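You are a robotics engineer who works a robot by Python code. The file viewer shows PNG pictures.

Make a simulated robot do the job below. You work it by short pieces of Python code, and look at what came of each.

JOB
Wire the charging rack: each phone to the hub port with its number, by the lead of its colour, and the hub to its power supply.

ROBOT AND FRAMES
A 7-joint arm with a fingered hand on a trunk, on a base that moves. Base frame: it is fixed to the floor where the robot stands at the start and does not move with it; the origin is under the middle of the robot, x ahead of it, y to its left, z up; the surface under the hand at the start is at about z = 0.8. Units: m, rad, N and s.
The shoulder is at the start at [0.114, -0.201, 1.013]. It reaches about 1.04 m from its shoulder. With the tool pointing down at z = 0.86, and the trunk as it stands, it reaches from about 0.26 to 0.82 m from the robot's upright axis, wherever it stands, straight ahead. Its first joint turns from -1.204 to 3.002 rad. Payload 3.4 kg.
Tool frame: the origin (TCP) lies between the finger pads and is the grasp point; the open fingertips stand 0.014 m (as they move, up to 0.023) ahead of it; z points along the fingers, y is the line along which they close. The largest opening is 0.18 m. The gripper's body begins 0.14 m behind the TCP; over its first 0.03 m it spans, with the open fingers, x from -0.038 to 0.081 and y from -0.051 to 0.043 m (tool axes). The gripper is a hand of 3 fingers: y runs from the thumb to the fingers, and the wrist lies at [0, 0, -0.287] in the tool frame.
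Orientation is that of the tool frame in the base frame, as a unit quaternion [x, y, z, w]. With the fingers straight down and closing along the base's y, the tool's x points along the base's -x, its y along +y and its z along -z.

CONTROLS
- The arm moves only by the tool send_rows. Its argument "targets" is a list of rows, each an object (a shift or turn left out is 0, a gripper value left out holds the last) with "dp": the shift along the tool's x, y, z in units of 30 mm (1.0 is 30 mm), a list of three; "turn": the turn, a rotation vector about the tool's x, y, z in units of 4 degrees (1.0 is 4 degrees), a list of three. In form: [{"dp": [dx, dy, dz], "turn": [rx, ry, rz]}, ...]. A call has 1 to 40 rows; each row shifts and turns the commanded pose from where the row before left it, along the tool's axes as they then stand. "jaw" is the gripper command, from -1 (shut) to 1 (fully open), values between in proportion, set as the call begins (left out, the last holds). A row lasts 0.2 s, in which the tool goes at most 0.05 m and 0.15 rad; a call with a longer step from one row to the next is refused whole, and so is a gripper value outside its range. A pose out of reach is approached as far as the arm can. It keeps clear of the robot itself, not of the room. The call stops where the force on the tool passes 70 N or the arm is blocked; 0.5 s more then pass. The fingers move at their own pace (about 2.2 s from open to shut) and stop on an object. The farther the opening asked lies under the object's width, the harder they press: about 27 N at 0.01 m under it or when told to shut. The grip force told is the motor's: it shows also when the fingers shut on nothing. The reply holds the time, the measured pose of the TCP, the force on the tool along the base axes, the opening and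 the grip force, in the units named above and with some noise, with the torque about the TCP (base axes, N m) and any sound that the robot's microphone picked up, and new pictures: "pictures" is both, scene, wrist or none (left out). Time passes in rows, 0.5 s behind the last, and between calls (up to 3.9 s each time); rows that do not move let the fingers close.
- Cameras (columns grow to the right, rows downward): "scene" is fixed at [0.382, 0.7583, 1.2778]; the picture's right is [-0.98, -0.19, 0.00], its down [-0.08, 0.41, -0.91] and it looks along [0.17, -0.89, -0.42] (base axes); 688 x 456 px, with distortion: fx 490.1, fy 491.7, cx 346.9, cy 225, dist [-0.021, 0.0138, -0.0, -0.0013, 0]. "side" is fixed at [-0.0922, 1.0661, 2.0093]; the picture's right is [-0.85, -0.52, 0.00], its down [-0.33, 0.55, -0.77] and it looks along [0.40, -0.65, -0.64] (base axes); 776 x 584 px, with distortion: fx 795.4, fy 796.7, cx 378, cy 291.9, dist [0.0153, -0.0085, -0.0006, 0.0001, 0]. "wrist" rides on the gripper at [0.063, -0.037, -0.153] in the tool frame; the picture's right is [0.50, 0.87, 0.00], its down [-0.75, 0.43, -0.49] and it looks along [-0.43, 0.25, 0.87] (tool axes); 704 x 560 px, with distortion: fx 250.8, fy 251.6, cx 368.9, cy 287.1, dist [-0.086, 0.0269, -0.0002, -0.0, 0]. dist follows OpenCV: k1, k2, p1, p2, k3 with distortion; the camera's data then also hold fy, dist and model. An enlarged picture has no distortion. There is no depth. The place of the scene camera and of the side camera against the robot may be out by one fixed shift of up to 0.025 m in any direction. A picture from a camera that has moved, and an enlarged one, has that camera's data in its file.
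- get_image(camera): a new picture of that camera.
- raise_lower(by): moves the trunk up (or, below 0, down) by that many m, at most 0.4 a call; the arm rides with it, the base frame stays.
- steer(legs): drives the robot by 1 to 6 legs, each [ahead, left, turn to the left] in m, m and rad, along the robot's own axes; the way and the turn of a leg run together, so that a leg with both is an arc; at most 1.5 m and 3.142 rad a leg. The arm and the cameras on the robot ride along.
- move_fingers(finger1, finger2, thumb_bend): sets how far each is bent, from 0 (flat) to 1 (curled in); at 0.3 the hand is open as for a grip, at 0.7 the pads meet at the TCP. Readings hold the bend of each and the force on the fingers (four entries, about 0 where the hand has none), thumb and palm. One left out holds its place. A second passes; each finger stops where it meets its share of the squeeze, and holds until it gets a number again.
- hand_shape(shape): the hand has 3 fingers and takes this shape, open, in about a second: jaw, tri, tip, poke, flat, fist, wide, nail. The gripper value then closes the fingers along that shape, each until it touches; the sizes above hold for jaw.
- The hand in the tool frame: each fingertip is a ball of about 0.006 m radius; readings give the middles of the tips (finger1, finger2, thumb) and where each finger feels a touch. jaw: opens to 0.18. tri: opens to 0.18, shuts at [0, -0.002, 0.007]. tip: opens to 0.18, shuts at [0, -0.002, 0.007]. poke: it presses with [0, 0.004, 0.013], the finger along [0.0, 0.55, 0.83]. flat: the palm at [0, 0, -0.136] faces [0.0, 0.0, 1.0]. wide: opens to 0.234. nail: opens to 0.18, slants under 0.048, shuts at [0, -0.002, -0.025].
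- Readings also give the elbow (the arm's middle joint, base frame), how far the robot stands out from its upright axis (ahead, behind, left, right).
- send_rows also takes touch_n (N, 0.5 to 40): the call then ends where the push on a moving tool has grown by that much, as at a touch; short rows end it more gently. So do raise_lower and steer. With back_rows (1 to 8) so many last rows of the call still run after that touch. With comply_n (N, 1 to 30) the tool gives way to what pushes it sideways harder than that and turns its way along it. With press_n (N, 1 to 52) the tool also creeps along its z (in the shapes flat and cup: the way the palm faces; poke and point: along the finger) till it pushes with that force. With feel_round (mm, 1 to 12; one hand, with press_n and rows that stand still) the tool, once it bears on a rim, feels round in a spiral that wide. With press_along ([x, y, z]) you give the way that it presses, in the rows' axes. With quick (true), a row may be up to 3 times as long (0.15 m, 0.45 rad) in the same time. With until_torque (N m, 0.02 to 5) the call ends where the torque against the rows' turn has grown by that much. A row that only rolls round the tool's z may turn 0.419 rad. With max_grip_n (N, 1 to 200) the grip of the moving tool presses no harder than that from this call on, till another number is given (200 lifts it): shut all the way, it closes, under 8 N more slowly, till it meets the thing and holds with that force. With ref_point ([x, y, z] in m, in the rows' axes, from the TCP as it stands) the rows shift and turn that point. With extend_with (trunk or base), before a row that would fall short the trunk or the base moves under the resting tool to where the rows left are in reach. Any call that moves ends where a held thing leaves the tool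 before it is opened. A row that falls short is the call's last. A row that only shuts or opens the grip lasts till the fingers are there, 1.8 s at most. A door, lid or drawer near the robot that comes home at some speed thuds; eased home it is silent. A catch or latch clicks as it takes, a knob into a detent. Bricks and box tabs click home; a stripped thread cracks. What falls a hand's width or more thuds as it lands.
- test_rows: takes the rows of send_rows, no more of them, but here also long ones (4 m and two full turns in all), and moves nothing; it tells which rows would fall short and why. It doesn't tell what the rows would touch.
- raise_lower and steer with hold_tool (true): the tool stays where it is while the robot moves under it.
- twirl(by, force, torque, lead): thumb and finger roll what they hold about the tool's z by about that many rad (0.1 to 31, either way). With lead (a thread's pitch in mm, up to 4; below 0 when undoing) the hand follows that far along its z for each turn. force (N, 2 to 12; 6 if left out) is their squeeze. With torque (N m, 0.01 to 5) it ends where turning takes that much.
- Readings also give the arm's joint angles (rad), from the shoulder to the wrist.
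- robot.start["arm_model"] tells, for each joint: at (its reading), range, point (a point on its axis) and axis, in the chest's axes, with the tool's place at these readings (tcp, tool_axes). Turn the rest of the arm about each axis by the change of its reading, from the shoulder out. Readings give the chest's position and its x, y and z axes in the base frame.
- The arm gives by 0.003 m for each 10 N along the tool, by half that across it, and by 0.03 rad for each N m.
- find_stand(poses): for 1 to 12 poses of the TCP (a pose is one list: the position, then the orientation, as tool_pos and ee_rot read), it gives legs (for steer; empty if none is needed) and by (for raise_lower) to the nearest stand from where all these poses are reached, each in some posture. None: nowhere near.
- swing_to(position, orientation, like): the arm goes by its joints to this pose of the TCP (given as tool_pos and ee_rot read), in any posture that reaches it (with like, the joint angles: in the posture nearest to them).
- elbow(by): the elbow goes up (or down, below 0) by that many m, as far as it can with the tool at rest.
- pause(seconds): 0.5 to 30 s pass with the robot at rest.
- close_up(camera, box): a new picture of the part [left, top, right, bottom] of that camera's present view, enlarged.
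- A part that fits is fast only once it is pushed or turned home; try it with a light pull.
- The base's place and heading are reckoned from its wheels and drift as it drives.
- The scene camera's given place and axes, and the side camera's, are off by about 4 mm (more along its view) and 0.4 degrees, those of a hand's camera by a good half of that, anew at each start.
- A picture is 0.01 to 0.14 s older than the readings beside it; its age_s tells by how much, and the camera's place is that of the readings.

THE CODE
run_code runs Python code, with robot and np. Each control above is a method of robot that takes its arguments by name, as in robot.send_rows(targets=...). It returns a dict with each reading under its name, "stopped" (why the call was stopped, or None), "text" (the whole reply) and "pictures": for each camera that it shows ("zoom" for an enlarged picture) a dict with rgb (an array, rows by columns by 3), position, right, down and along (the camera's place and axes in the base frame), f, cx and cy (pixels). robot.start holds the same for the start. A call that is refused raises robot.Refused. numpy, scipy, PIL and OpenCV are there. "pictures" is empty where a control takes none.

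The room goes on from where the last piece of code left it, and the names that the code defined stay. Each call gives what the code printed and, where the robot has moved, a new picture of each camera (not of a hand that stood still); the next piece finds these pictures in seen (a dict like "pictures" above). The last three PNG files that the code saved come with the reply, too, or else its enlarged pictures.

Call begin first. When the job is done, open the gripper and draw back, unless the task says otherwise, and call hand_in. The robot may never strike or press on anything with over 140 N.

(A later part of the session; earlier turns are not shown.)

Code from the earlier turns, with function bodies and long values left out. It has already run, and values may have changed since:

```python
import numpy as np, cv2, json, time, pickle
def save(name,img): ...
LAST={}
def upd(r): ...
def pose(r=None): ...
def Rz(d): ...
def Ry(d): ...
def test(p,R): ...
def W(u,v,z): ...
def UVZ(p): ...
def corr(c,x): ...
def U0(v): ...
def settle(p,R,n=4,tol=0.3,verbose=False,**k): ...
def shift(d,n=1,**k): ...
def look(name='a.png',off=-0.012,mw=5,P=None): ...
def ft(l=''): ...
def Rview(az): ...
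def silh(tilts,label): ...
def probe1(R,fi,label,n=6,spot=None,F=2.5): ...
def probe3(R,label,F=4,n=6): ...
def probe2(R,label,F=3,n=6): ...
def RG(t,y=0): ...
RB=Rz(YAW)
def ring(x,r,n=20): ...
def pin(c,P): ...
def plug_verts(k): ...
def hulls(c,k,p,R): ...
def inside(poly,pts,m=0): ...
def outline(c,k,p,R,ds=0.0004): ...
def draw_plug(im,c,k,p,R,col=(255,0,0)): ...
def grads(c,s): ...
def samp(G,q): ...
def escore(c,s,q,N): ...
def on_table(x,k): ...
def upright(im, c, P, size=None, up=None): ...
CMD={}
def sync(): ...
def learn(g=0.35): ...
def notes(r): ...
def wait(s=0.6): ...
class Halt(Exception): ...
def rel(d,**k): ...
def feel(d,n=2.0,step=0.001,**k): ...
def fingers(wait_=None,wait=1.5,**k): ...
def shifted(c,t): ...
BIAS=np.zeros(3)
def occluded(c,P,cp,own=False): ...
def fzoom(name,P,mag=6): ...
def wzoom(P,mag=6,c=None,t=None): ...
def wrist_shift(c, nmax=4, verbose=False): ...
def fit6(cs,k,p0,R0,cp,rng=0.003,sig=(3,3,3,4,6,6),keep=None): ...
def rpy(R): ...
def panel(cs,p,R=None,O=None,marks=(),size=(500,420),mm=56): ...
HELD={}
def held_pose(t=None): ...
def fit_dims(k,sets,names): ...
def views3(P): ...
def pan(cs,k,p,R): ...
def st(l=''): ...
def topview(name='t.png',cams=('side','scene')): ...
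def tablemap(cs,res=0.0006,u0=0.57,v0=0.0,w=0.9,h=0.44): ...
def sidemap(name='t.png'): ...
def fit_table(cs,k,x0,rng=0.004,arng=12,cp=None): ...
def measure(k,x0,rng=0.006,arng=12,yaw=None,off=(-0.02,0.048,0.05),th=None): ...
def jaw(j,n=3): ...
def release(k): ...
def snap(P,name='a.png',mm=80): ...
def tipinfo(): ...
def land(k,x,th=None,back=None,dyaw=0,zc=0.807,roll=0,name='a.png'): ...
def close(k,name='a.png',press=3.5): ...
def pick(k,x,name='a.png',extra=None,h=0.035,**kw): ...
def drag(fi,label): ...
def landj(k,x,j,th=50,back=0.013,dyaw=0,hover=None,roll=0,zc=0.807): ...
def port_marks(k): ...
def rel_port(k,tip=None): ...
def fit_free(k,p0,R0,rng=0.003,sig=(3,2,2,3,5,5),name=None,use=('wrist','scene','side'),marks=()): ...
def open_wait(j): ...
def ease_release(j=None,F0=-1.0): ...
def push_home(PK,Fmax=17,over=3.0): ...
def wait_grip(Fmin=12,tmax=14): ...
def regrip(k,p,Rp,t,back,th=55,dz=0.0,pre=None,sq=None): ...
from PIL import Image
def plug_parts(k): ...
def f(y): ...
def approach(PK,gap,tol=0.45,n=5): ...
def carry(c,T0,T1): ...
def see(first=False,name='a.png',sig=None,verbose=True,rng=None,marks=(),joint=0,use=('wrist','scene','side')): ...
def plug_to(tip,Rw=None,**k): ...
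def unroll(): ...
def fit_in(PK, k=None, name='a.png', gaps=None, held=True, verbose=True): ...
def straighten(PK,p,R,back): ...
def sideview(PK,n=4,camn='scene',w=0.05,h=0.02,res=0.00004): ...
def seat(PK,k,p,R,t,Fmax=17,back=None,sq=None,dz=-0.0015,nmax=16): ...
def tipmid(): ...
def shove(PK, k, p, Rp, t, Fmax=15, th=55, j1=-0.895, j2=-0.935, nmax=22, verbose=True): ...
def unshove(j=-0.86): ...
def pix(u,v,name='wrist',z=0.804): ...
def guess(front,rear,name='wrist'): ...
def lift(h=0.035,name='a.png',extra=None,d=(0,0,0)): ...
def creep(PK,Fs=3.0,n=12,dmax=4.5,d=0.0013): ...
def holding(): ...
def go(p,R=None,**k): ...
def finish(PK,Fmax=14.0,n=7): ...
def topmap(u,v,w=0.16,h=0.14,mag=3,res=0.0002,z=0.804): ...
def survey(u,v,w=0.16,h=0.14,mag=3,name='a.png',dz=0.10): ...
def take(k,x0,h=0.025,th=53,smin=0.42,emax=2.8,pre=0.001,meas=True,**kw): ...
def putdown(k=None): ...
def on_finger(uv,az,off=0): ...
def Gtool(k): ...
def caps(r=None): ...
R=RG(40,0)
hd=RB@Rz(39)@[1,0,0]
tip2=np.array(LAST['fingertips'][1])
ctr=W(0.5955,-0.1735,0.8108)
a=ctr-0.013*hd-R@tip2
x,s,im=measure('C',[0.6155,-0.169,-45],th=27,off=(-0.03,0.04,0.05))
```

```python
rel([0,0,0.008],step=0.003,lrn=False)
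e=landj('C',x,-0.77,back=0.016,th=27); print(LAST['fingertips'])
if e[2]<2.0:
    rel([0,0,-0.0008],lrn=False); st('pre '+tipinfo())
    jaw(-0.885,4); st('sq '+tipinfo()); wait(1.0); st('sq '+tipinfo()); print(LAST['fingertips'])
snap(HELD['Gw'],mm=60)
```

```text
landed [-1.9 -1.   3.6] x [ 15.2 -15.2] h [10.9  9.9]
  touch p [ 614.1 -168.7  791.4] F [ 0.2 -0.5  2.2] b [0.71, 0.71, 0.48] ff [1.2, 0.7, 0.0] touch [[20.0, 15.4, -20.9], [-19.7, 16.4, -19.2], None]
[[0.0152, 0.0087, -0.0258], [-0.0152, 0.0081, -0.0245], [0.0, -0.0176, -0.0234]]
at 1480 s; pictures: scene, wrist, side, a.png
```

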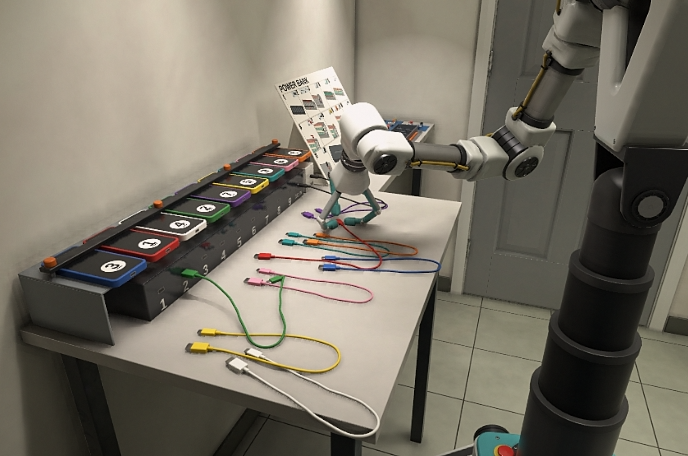

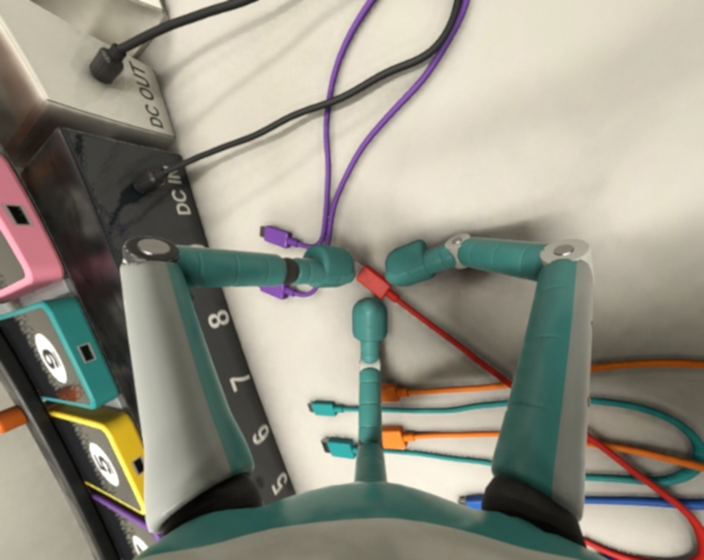

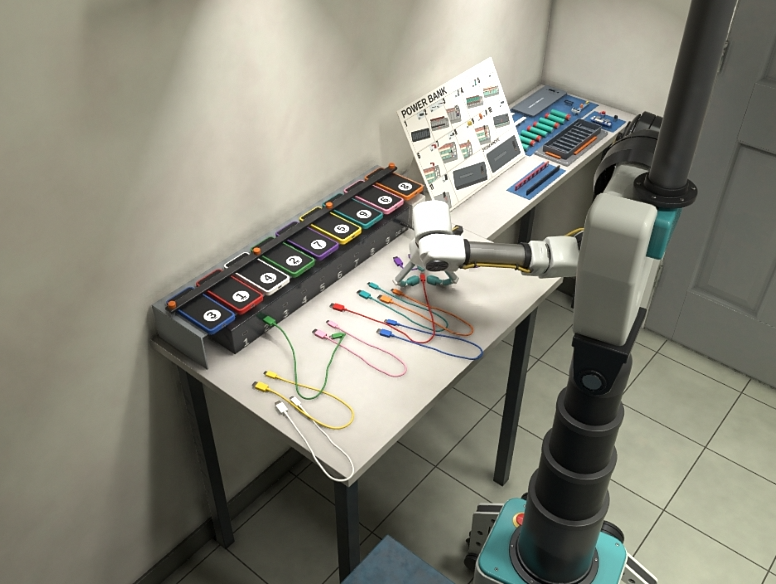

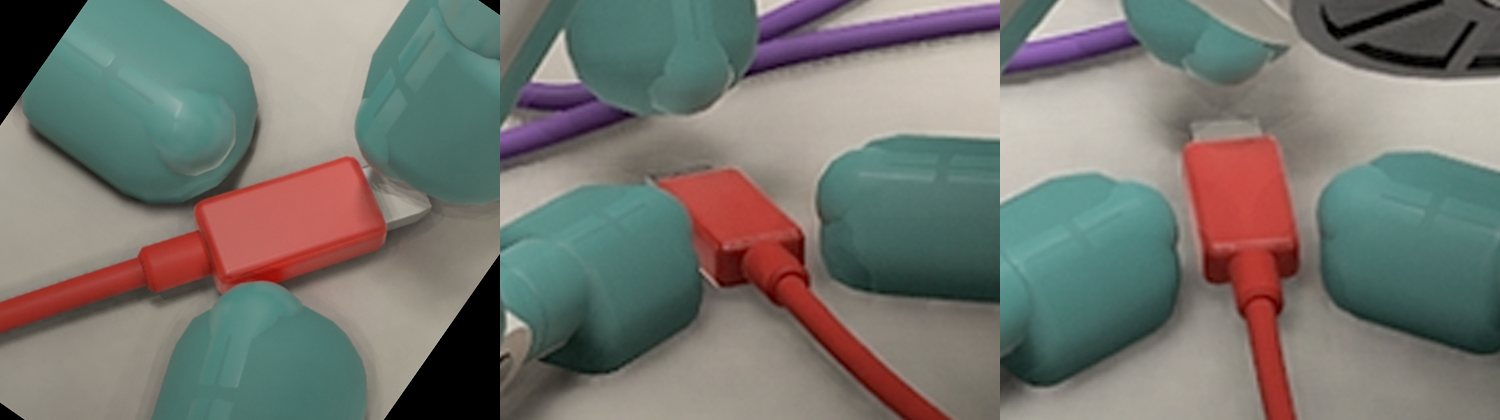

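```python
Rp=HELD['Rp']
rel([0,0,0.003],lrn=False,w=0); rel(0.004*Rp[:,0]+0.0007*Rp[:,1],step=0.002); feel([0,0,-0.006],2.0); st('pre '+tipinfo())
jaw(-0.875,4); st('sq '+tipinfo()); wait(1.0); st('sq '+tipinfo())
rel([0,0,0.008],step=0.002,lrn=False); st('up '+tipinfo())
rel([0,0,0.012],step=0.003); st('up '+tipinfo()); print(LAST['fingertips'])
snap(HELD['Gw']+[0,0,0.017],mm=60)
```

```text
pre x [ 13.6 -13.8] h [8.7 8.5] p [ 617.9 -172.7  789.6] F [-0.3  0.4  1.4] b [0.71, 0.71, 0.48] ff [0.6, 0.6, 0.0] touch [[19.8, 15.9, -19.2], [-19.8, 16.6, -19.4], None]
sq x [ 10.6 -11. ] h [8.3 8.6] p [ 617.8 -172.9  790. ] F [-0.  -0.2  1.3] b [0.72, 0.72, 0.48] ff [3.2, 2.1, 0.0] touch [[9.6, 11.2, -18.2], [-8.3, 8.7, -19.3], None]
sq x [ 11.7 -10.4] h [8.2 8.3] p [ 617.8 -172.8  789.5] F [-0.6  0.6  1.3] b [0.72, 0.72, 0.48] ff [4.6, 3.5, 0.0] touch [[8.4, 8.6, -19.6], [-6.1, 7.0, -19.1], None]
up x [ 10.4 -11.6] h [15.  17.3] p [ 617.9 -171.   796.5] F [-0.1 -0.  -0.3] b [0.72, 0.73, 0.48] ff [6.1, 6.0, 0.0] touch [[5.0, 8.8, -19.9], [-6.0, 4.9, -19.5], None]
up x [ 5.1 -3.6] h [30.1 34.5] p [ 617.2 -170.8  809.3] F [-0.1  0.  -0.2] b [0.74, 0.76, 0.48] ff [0.1, 0.0, 0.1] touch []
[[0.0051, 0.009, -0.0275], [-0.0036, 0.002, -0.0289], [0.0, -0.0116, -0.0233]]
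at 1493 s; pictures: scene, wrist, side, a.png
```

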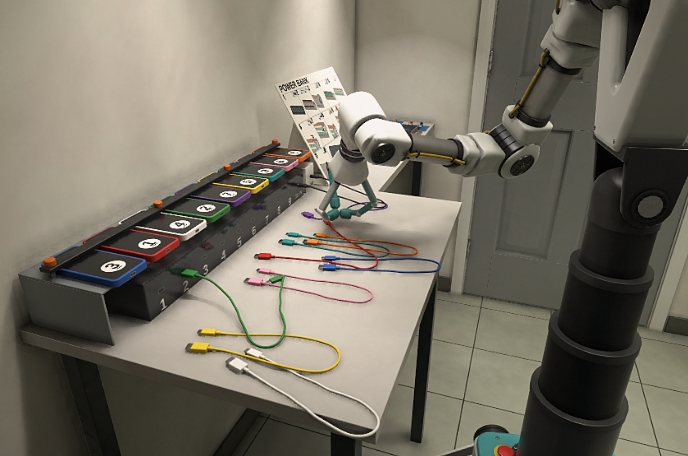

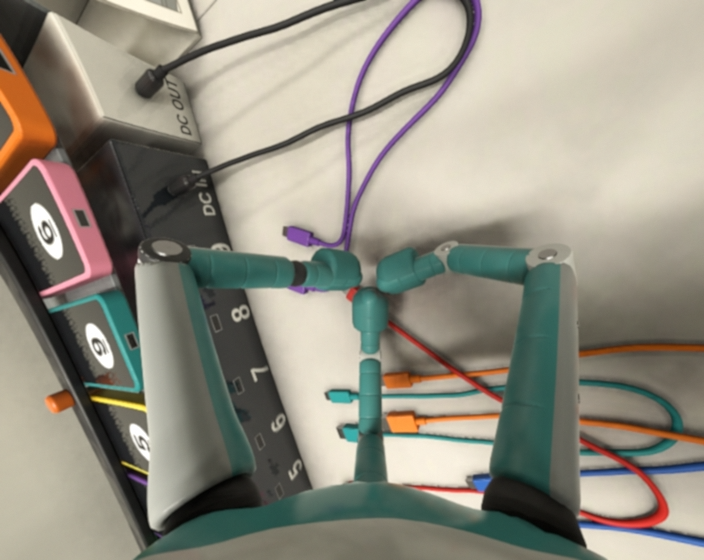

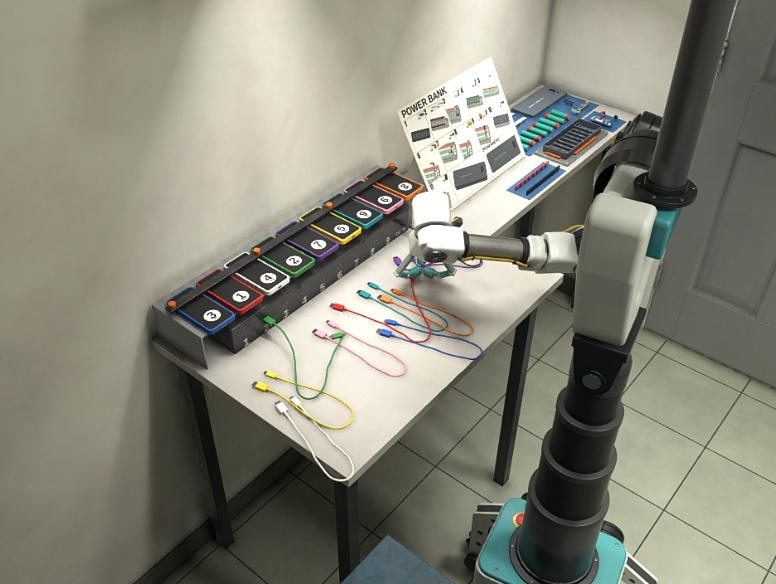

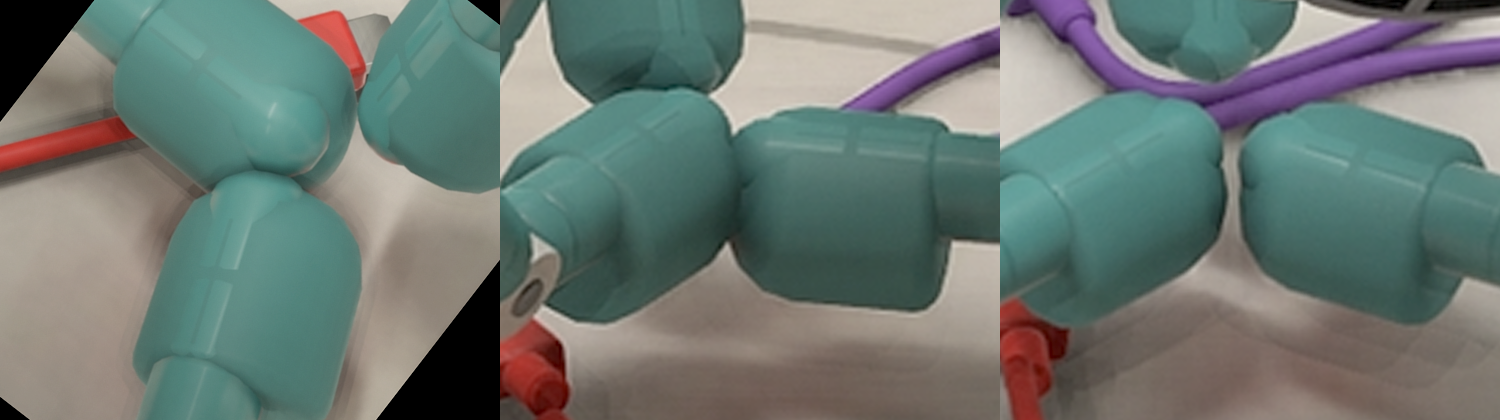

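```python
HELD.clear(); sync(); jaw(-0.8); rel([0,0,0.07],soft=True)
upd(robot.hand_shape(shape='jaw')); jaw(-0.845)
go(W(0.58,-0.18,0.90),RG(45,0))
print(LAST['joint angles'],LAST['elbow'])
def avg(n=6):
    T=[];C=[];H=[];F=[]
    for i in range(n):
        r=wait(0.5); p,R=pose(); t=np.array(r['fingertips'])[:2]; T.append(t); H.append((p+t@R.T)[:,2]); F.append(r['mean force'][2])
        c=r.get('touch') or [None,None]; C.append([np.full(3,np.nan) if x is None else x for x in c[:2]])
    T=np.mean(T,0);C=np.nanmean(np.array(C,float),0); d=R.T@[0,0,-1]
    return f"Fz {np.mean(F):.1f} tips {np.round(T*1000,1).tolist()} rel {np.round((C-T)*1000,1).tolist()} depth {np.round((C-T)@d*1000,1)} h {np.round((np.mean(H,0)-0.7997)*1000,1)}"
for th in (53,58,62):
    R=RG(th,0); pg=W(0.56,-0.185,0.807)-R@Gtool('C')
    print(test(pg,R).split('\n')[0][:100])
    go(pg+[0,0,0.012],R,step=0.01); feel([0,0,-0.02],2.5); print(th,avg())
    rel([0,0,-0.0035],step=0.001,lrn=False); print(th,avg())
    rel([0,0,0.016],step=0.004,soft=True)
rel([0,0,0.04])
Image.new('RGB',(8,8)).save('t.png')
```

```text
[-0.037, 1.196, -0.836, 2.423, -0.161, -1.257, -1.613] [0.1477, -0.5294, 1.1564]
every row is in reach
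53 Fz 3.3 tips [[11.4, 7.1, 7.3], [-11.6, 6.7, 7.5]] rel [[2.9, 5.1, 3.7], [-0.7, 5.1, 4.6]] depth [6.3 6.8] h [6.7 7. ]
53 Fz 10.3 tips [[12.0, 6.4, 7.0], [-12.1, 6.6, 6.4]] rel [[3.8, 6.9, 3.0], [-2.1, 6.2, 4.3]] depth [7.3 7.6] h [7.5 7.7]
every row is in reach
58 Fz 2.8 tips [[11.5, 6.9, 7.0], [-11.7, 7.2, 7.2]] rel [[7.0, 8.3, 0.8], [-6.7, 7.8, 0.7]] depth [7.5 7. ] h [8.  7.6]
58 Fz 7.6 tips [[11.4, 6.4, 7.4], [-12.4, 6.1, 7.0]] rel [[7.4, 8.5, 0.1], [-6.2, 9.0, 0.3]] depth [7.2 7.8] h [7.6 8. ]
every row is in reach
62 Fz 2.8 tips [[11.5, 6.8, 7.4], [-11.1, 7.4, 6.7]] rel [[7.3, 8.3, 0.2], [-7.8, 7.6, 0.5]] depth [7.4 7. ] h [7.3 7. ]
62 Fz 7.9 tips [[11.7, 6.8, 7.4], [-12.0, 6.6, 7.3]] rel [[6.6, 8.4, 0.4], [-7.0, 8.2, 0.5]] depth [7.6 7.6] h [7.6 7.7]
at 1556 s; pictures: scene, wrist, side, t.png
```

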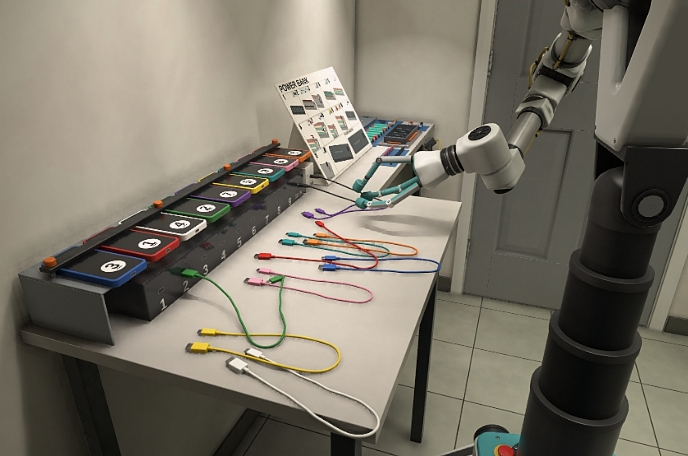

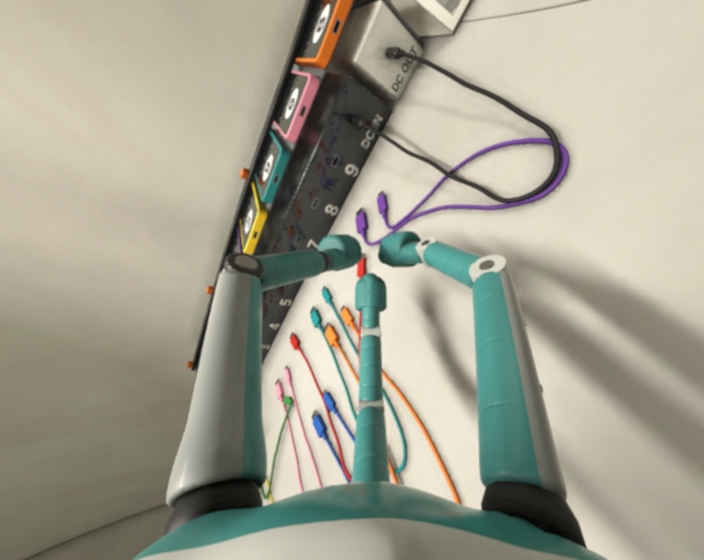

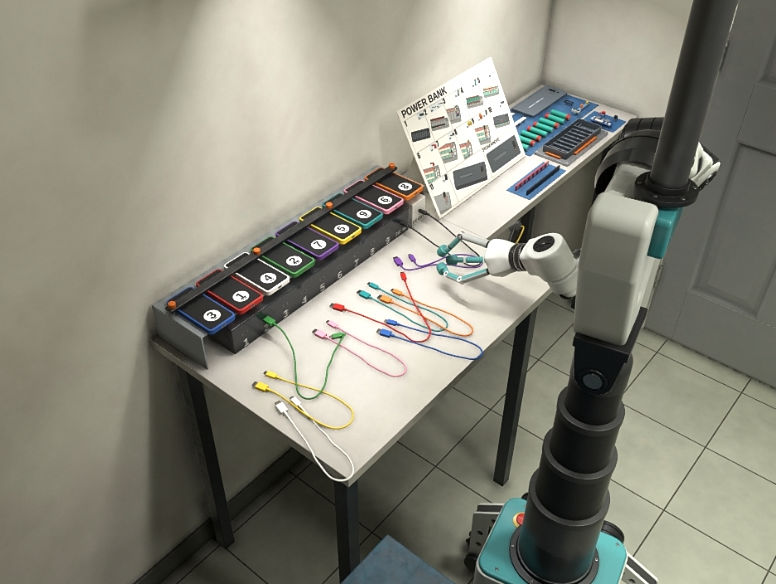

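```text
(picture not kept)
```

```python
go(W(0.60,-0.08,0.90),RG(30,0),w=0.8)
im=topmap(0.625,-0.15,0.14,0.12); save('a.png',im); print(LAST['joint angles'],LAST['elbow'])
```

```text
[0.33, 0.796, -0.857, 2.353, 0.267, -1.681, -1.887] [0.2385, -0.4313, 1.0487]
at 1559 s; pictures: scene, wrist, side, a.png
```

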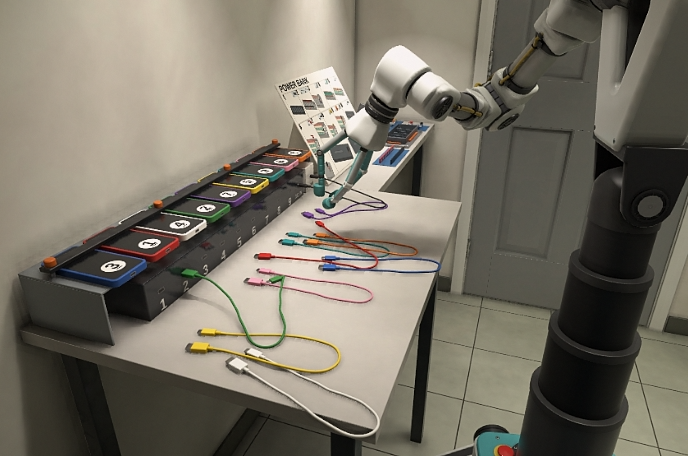

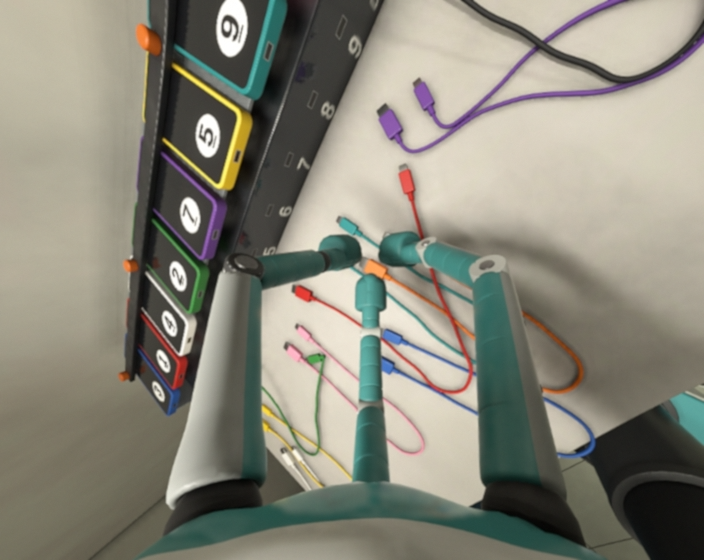

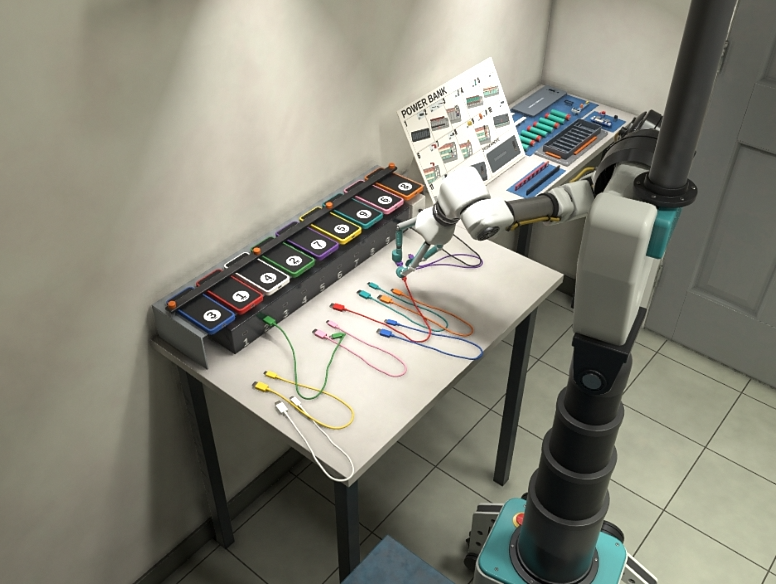

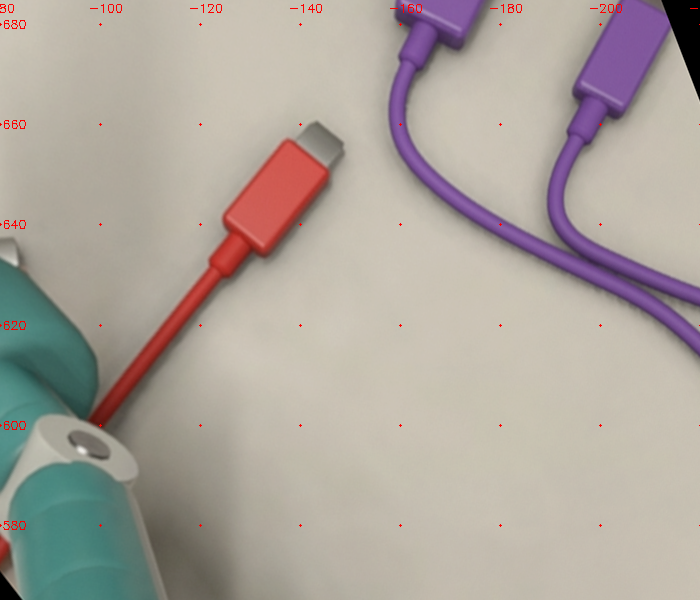

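```python
src='''
def tips(n=3): return np.mean([wait(0.5)['fingertips'] for i in range(n)],0)
def hover_to(pg,R,Rp,h,tol=(0.0008,0.0008),n=6):
    go(pg+[0,0,h],R,step=0.006)
    for i in range(n):
        e=Rp.T@(pose()[0]-pg)
        if abs(e[0])<tol[0] and abs(e[1])<tol[1]: break
        go(pg+[0,0,h+0.001*(i%2*2-1)],R)
    return e
def tiltland(k,x0,th=5,j=None,ahead=None,meas=True,smin=0.42):
    j=j or {'C':-0.82,'A':-0.77}[k]; ahead=ahead or {'C':0.0047,'A':0.0052}[k]; HELD.clear()
    if LAST['shape']!='jaw': upd(robot.hand_shape(shape='jaw'))
    jaw(j); im=None
    if meas:
        x,s,im=measure(k,x0,th=th,off=(-0.011,0.05,0.05))
        if s<smin: save('a.png',im); raise Halt('poor fit')
    else: x=np.array(x0,float)
    T=tips(4); nail=np.array([0,T[2,1]-0.0004,0.0143])
    def target(x):
        pb,Rp=on_table(x,k); R=RG(th,x[2]); N=pb+ahead*Rp[:,0]; N[2]=0.8025+(0.001 if k=='A' else 0); return N-BIAS-R@nail,R,Rp,pb
    pg,R,Rp,pb=target(x); go(pg+[0,0,0.04],R,step=0.01); hover_to(pg,R,Rp,0.014,(0.002,0.002))
    z=wzoom(pb-0.008*Rp[:,0],6); x2,s2=fit_table([z],k,x,0.0018,3); print('  refit',np.round((x2-x)*[1000,1000,1],1),round(s2,2))
    if s2>0.4: x=np.r_[x2[:2],x[2]]
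    pg,R,Rp,pb=target(x); hover_to(pg,R,Rp,0.008)
    feel([0,0,-0.014],2.0); e=Rp.T@(pose()[0]-pg)*1000; print('  landed',np.round(e,1),tipinfo()); st('  touch')
    HELD.update(k=k,x=x,Gw=pb-0.015*Rp[:,0]+[0,0,0.004],Rp=Rp,pb=pb)
    return e
'''
exec(src); open('/workdir/lib31.py','w').write(src)
print(test(W(0.64,-0.135,0.82),RG(5,-38)).split('\n')[0][:200])
e=tiltland('C',[0.653,-0.1415,-38])
snap(HELD['pb']-0.006*HELD['Rp'][:,0],mm=60); print(LAST['joint angles'])
```

```text
every row is in reach
fit C [ 654.4 -143.   -39. ] 0.58
  refit [ 0.9  0.5 -0.5] 0.6
  landed [ 0.7 -0.1 -0.5] x [ 13.2 -12.7] h [7.7 7.5]
  touch p [ 647.5 -136.3  815. ] F [0.4 0.1 1.1] b [0.66, 0.66, 0.66] ff [0.1, 0.0, 1.1] touch [None, None, [0.6, -11.9, 12.2]]
[0.522, 0.716, -0.757, 1.866, 0.777, -1.742, -1.499]
at 1578 s; pictures: scene, wrist, side, a.png
```

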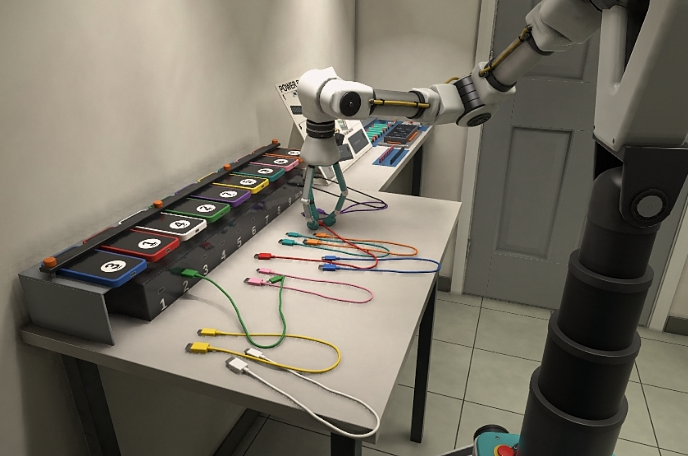

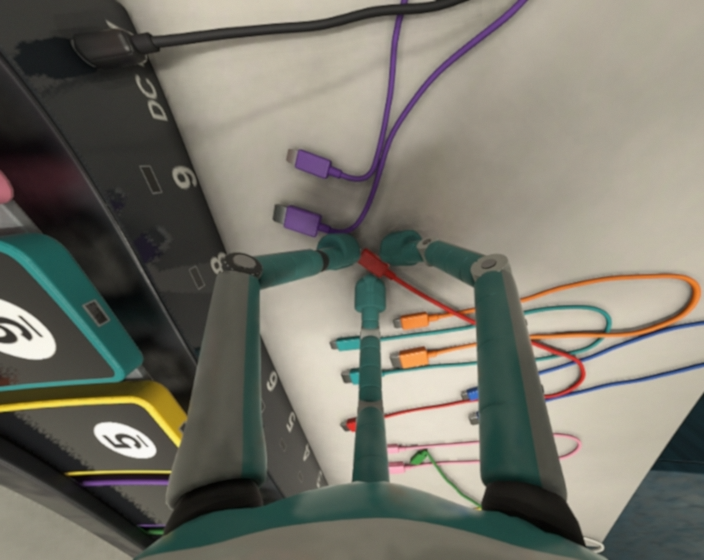

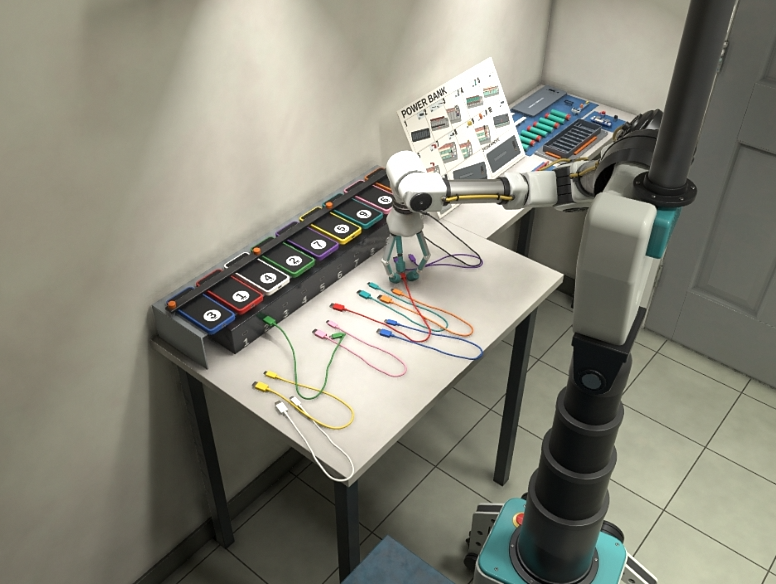

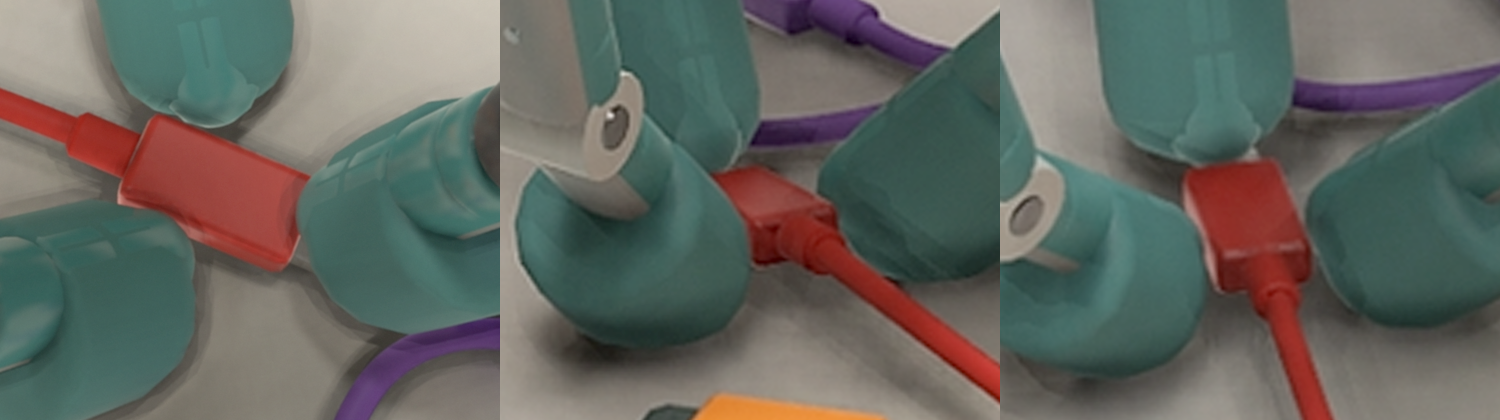

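```python
pb,Rp=HELD['pb'],HELD['Rp']
p,R,q,t,img=fit_free('C',pb+[0,0,0.0003],Rp@Ry(12),rng=0.0018,sig=(2,2,1,3,8,4)); print(np.round(UVZ(p)*1000,1),rpy(R),q,np.round(UVZ(t)*1000,1))
print('balls in plug frame',np.round(R.T@(tipmid()+t-p)*1000,1))
jaw(-0.89,4); st('sq '+tipinfo()); wait(1.0); st('sq '+tipinfo())
rel([0,0,0.008],step=0.002,lrn=False); st('up '+tipinfo())
rel([0,0,0.012],step=0.003); st('up '+tipinfo()); print(LAST['fingertips'])
P=HELD['Gw']+[0,0,0.019]
save('a.png',np.vstack([img,panel([wzoom(P),fzoom('scene',P),fzoom('side',P)],P,mm=60)]))
```

```text
[ 655.9 -141.6  802.3] [  0.3   8.9 -41. ] [(173, 0.53), (72, 0.59), (111, 0.61)] [0.3 1.1 0.4]
balls in plug frame [-17.7  -1.1   2.7]
!! stopped in row 4: the held thing left the tool; the commanded pose is now the measured one
sq x [ 9.1 -8.9] h [11.5 12.2] p [ 647.3 -135.8  816.7] F [-0.2  0.1  2.4] b [0.7, 0.7, 0.68] ff [5.2, 5.3, 0.1] touch [[6.9, 0.2, 10.4], [-6.3, 0.7, 8.3], None]
sq x [ 9.1 -8.9] h [11.5 12.2] p [ 647.2 -135.9  816.7] F [0.2 0.1 1.4] b [0.7, 0.7, 0.68] ff [6.3, 6.6, 0.0] touch [[6.2, 1.6, 10.3], [-6.6, 1.6, 9.6], None]
up x [ 10.5 -10.2] h [15.5 16.8] p [ 648.7 -135.8  823.8] F [-0.2  0.3  0.2] b [0.68, 0.68, 0.67] ff [0.1, 0.0, 0.1] touch []
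up x [ 10.5 -10.2] h [28.7 30. ] p [ 649.1 -134.8  837. ] F [ 0.1 -0.  -0. ] b [0.68, 0.68, 0.67] ff [0.0, 0.1, 0.1] touch []
[[0.0105, 0.0054, 0.0082], [-0.0102, 0.0062, 0.0068], [-0.0004, -0.0113, 0.007]]
at 1585 s; pictures: scene, wrist, side, a.png
```

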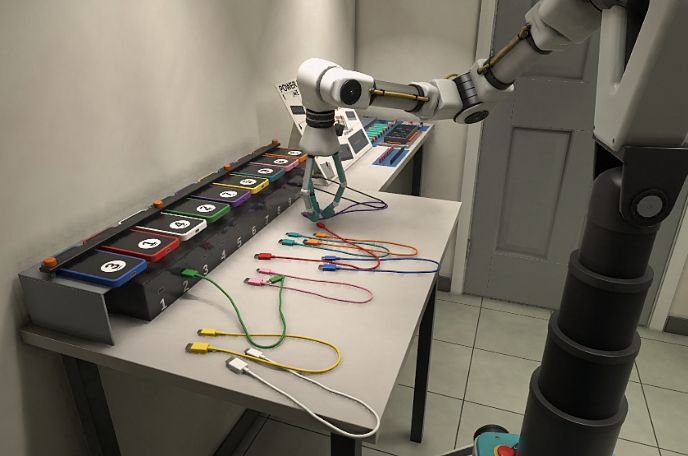

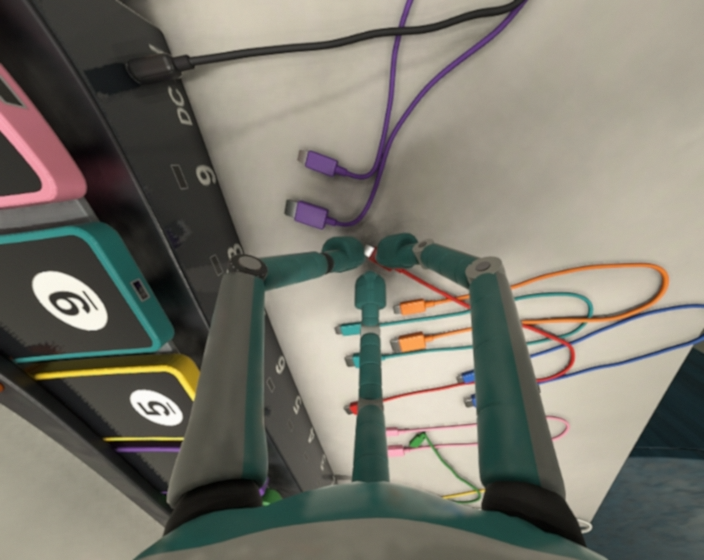

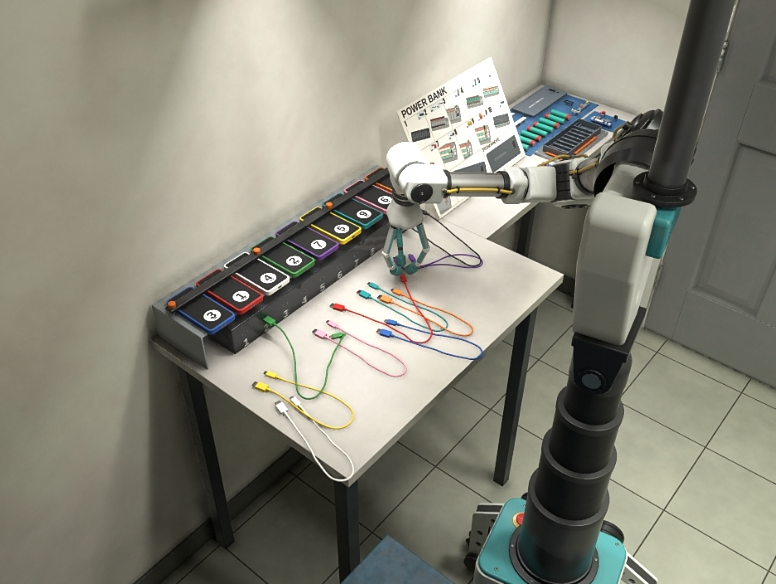

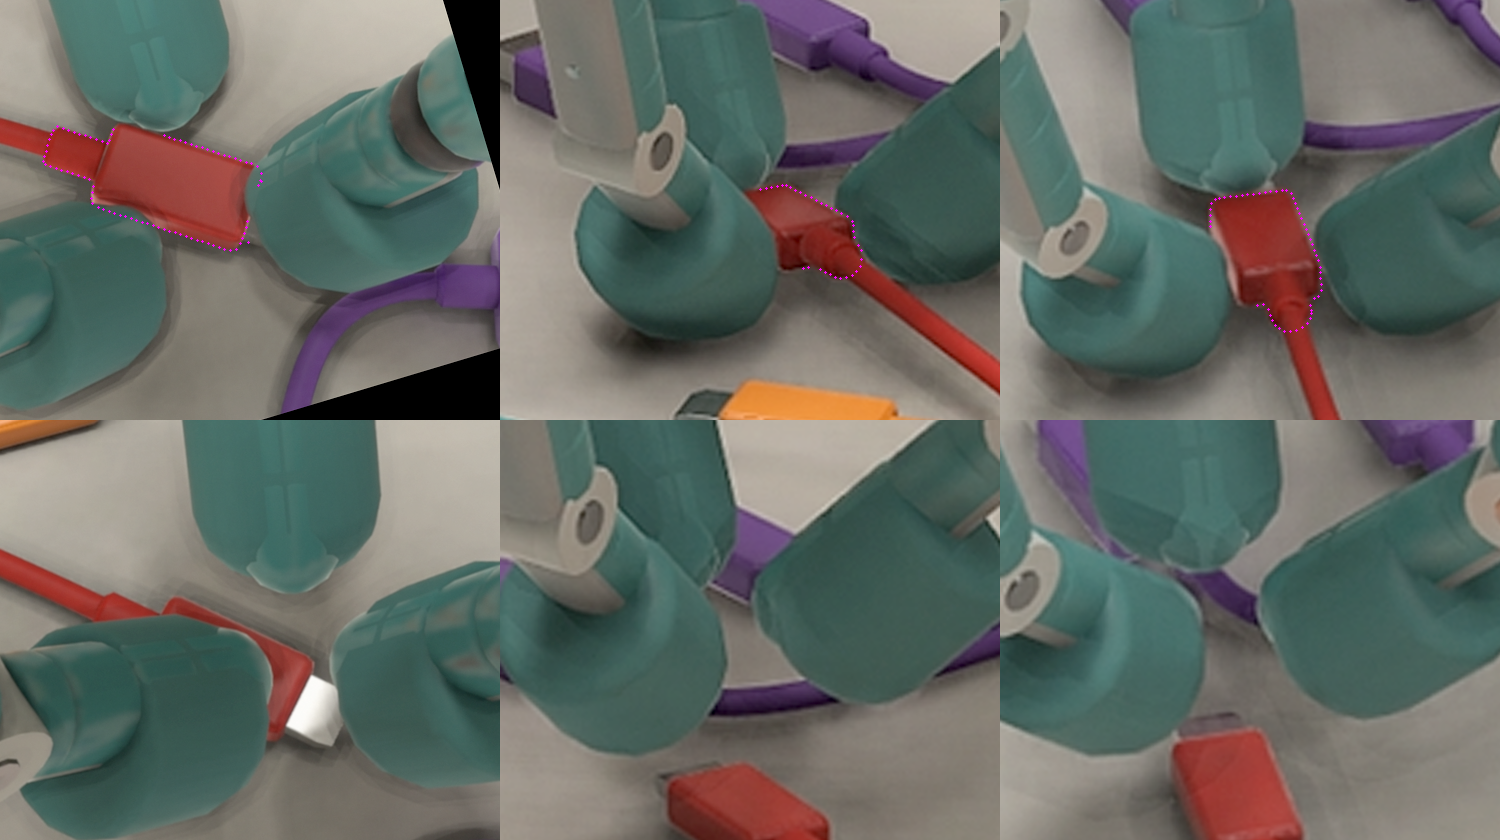

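```python
HELD.clear(); sync(); jaw(-0.82); rel([0,0,0.02]); 
x0=np.array([0.6554-0.007*np.cos(np.radians(39)),-0.1425+0.007*np.sin(np.radians(39)),-40])
e=tiltland('C',x0,th=4,ahead=0.006)
pb,Rp=HELD['pb'],HELD['Rp']
rel([0,0,-0.0008],lrn=False); st(tipinfo())
p,R,q,t,img=fit_free('C',pb+[0,0,0.0003],Rp@Ry(12),rng=0.0018,sig=(2,2,1,3,8,4),name='a.png'); print(np.round(UVZ(p)*1000,1),rpy(R),q,np.round(UVZ(t)*1000,1))
T=tips(5); pt,Rt=pose(); print(np.round(T*1000,1).tolist())
print('tips in plug frame',np.round((pt+t+T@Rt.T-p)@R*1000,1).tolist(),LAST['touch'])
```

```text
fit C [ 649.9 -135.3  -38.8] 0.6
  refit [-1. -0. -1.] 0.6
  landed [ 1.  -0.7  0.8] x [ 13.  -13.1] h [9. 9.]
  touch p [ 641.3 -129.9  816.5] F [ 0.6 -0.6  2. ] b [0.66, 0.66, 0.67] ff [0.0, 0.1, 1.7] touch [None, None, [-0.3, -11.7, 11.9]]
x [ 13.  -13.1] h [7.9 7.9] p [ 641.9 -129.5  815.4] F [ 0.1 -0.7  2.7] b [0.66, 0.67, 0.66] ff [0.9, 0.4, 0.9] touch [[10.1, 9.7, 13.6], [-9.5, 10.4, 15.2], [0.1, -11.4, 10.4]]
[ 649.9 -134.2  802.4] [  1.9  10.5 -38.8] [(205, 0.52), (77, 0.59), (111, 0.61)] [ 1.1 -0.3  1.5]
[[12.8, 7.4, 6.9], [-13.1, 7.4, 7.3], [0.2, -14.3, 7.3]]
tips in plug frame [[-16.7, -13.6, 3.5], [-16.6, 12.3, 2.3], [4.4, -0.9, 8.1]] [None, None, [-0.0003, -0.0114, 0.0117]]
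at 1605 s; pictures: scene, wrist, side, a.png
```

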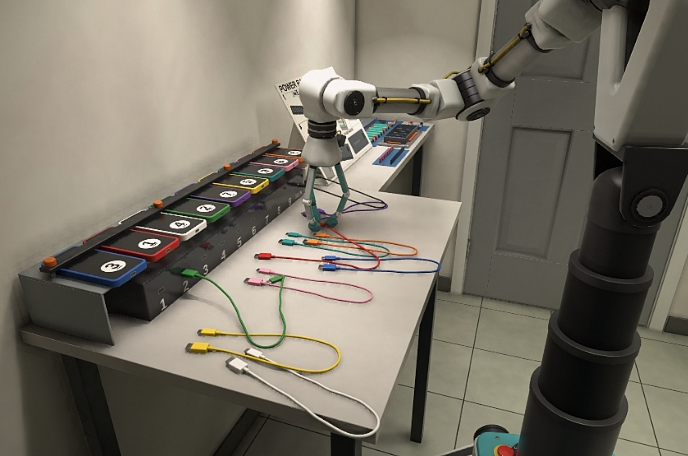

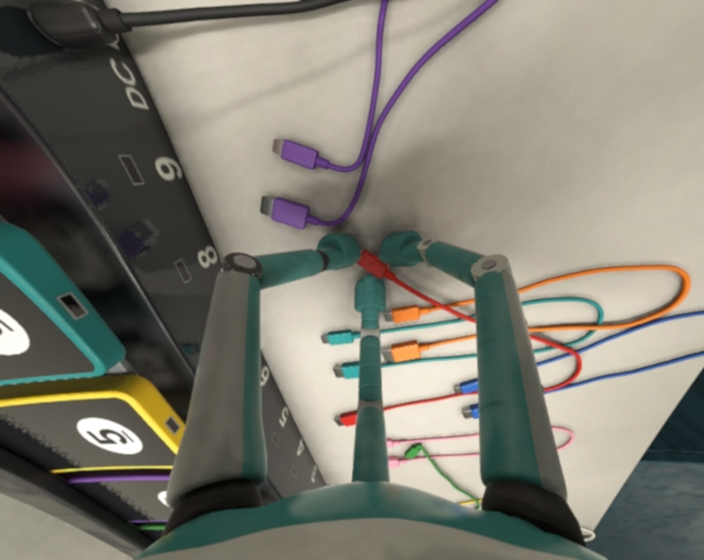

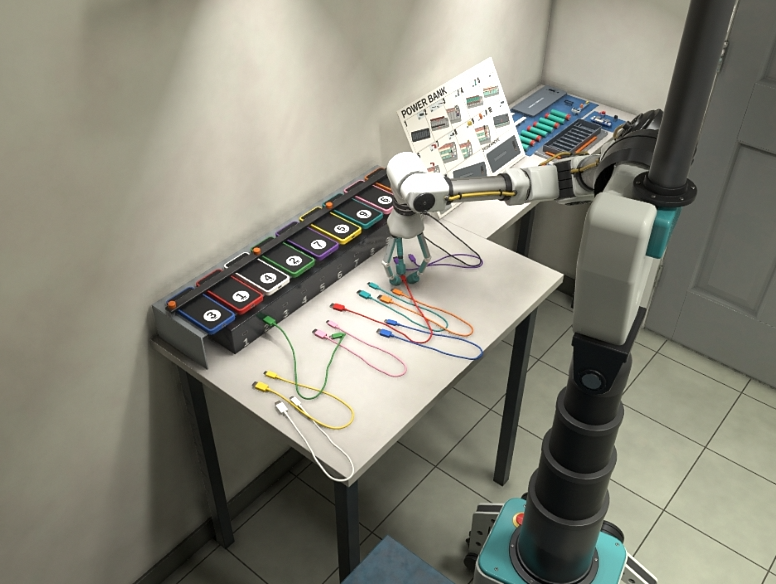

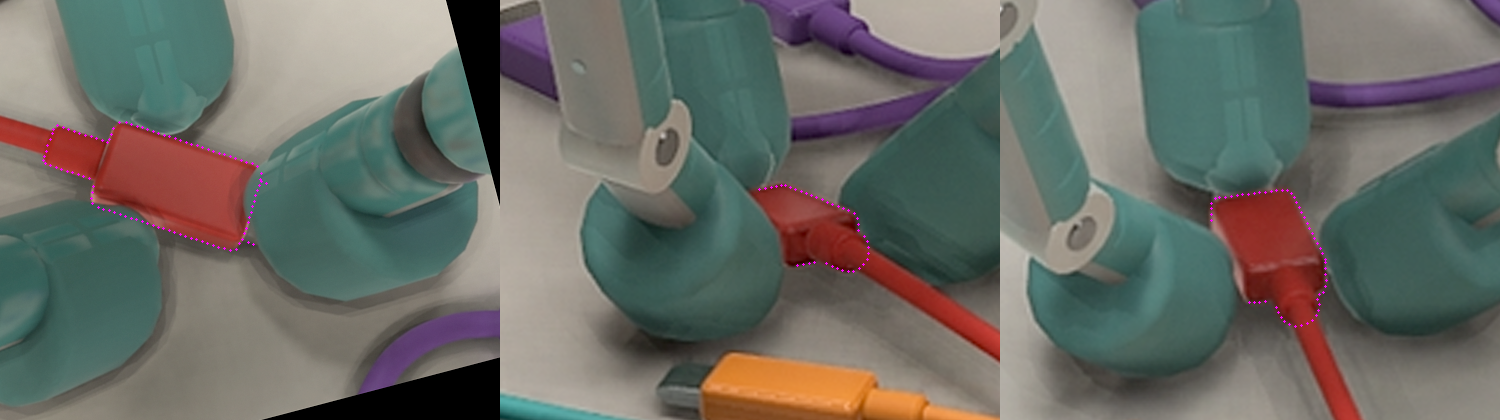

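```python
nail=np.array([0,-0.0143,0.0143]); Pn=CMD['p']+CMD['R']@nail; R1=RG(1.5,HELD['x'][2])
go(Pn-R1@nail,R1,lrn=False); st(tipinfo())
if LAST['finger forces'][4]<1.2: rel([0,0,-0.0008],lrn=False); st(tipinfo())
fingers(finger1=0.685,finger2=0.685,wait=0.5); st(tipinfo())
fingers(finger1=0.70,finger2=0.70,wait=0.5); st(tipinfo())
snap(HELD['Gw'],mm=60)
```

```text
x [ 13.3 -13.1] h [9.9 9.1] p [ 639.5 -130.8  816.3] F [ 0.3 -0.1  0.7] b [0.67, 0.66, 0.67] ff [0.0, 0.2, 0.9] touch [None, None, [0.0, -12.3, 13.0]]
x [ 12.3 -13.1] h [7.7 7.8] p [ 641.5 -130.8  815. ] F [ 0.4 -0.6  1.3] b [0.66, 0.67, 0.66] ff [0.4, 0.3, 0.4] touch [[8.8, 9.9, 14.1], [-9.9, 10.8, 14.5], None]
x [10.8 -5.5] h [ 8.3 10.3] p [ 641.4 -131.   815.3] F [ 0.1 -0.7  1.7] b [0.66, 0.71, 0.66] ff [6.6, 4.5, 0.0] touch [[9.8, 9.8, 9.1], [-2.1, 2.8, 6.1], None]
x [13.  -7.1] h [ 7.3 10.6] p [ 642.2 -127.9  817.1] F [-0.5  2.1  6.6] b [0.66, 0.7, 0.67] ff [14.3, 6.0, 1.5] touch [[9.9, 7.6, 12.8], [-3.5, 1.5, 7.0], [3.2, -9.9, 7.4]]
at 1613 s; pictures: scene, wrist, side, a.png
```

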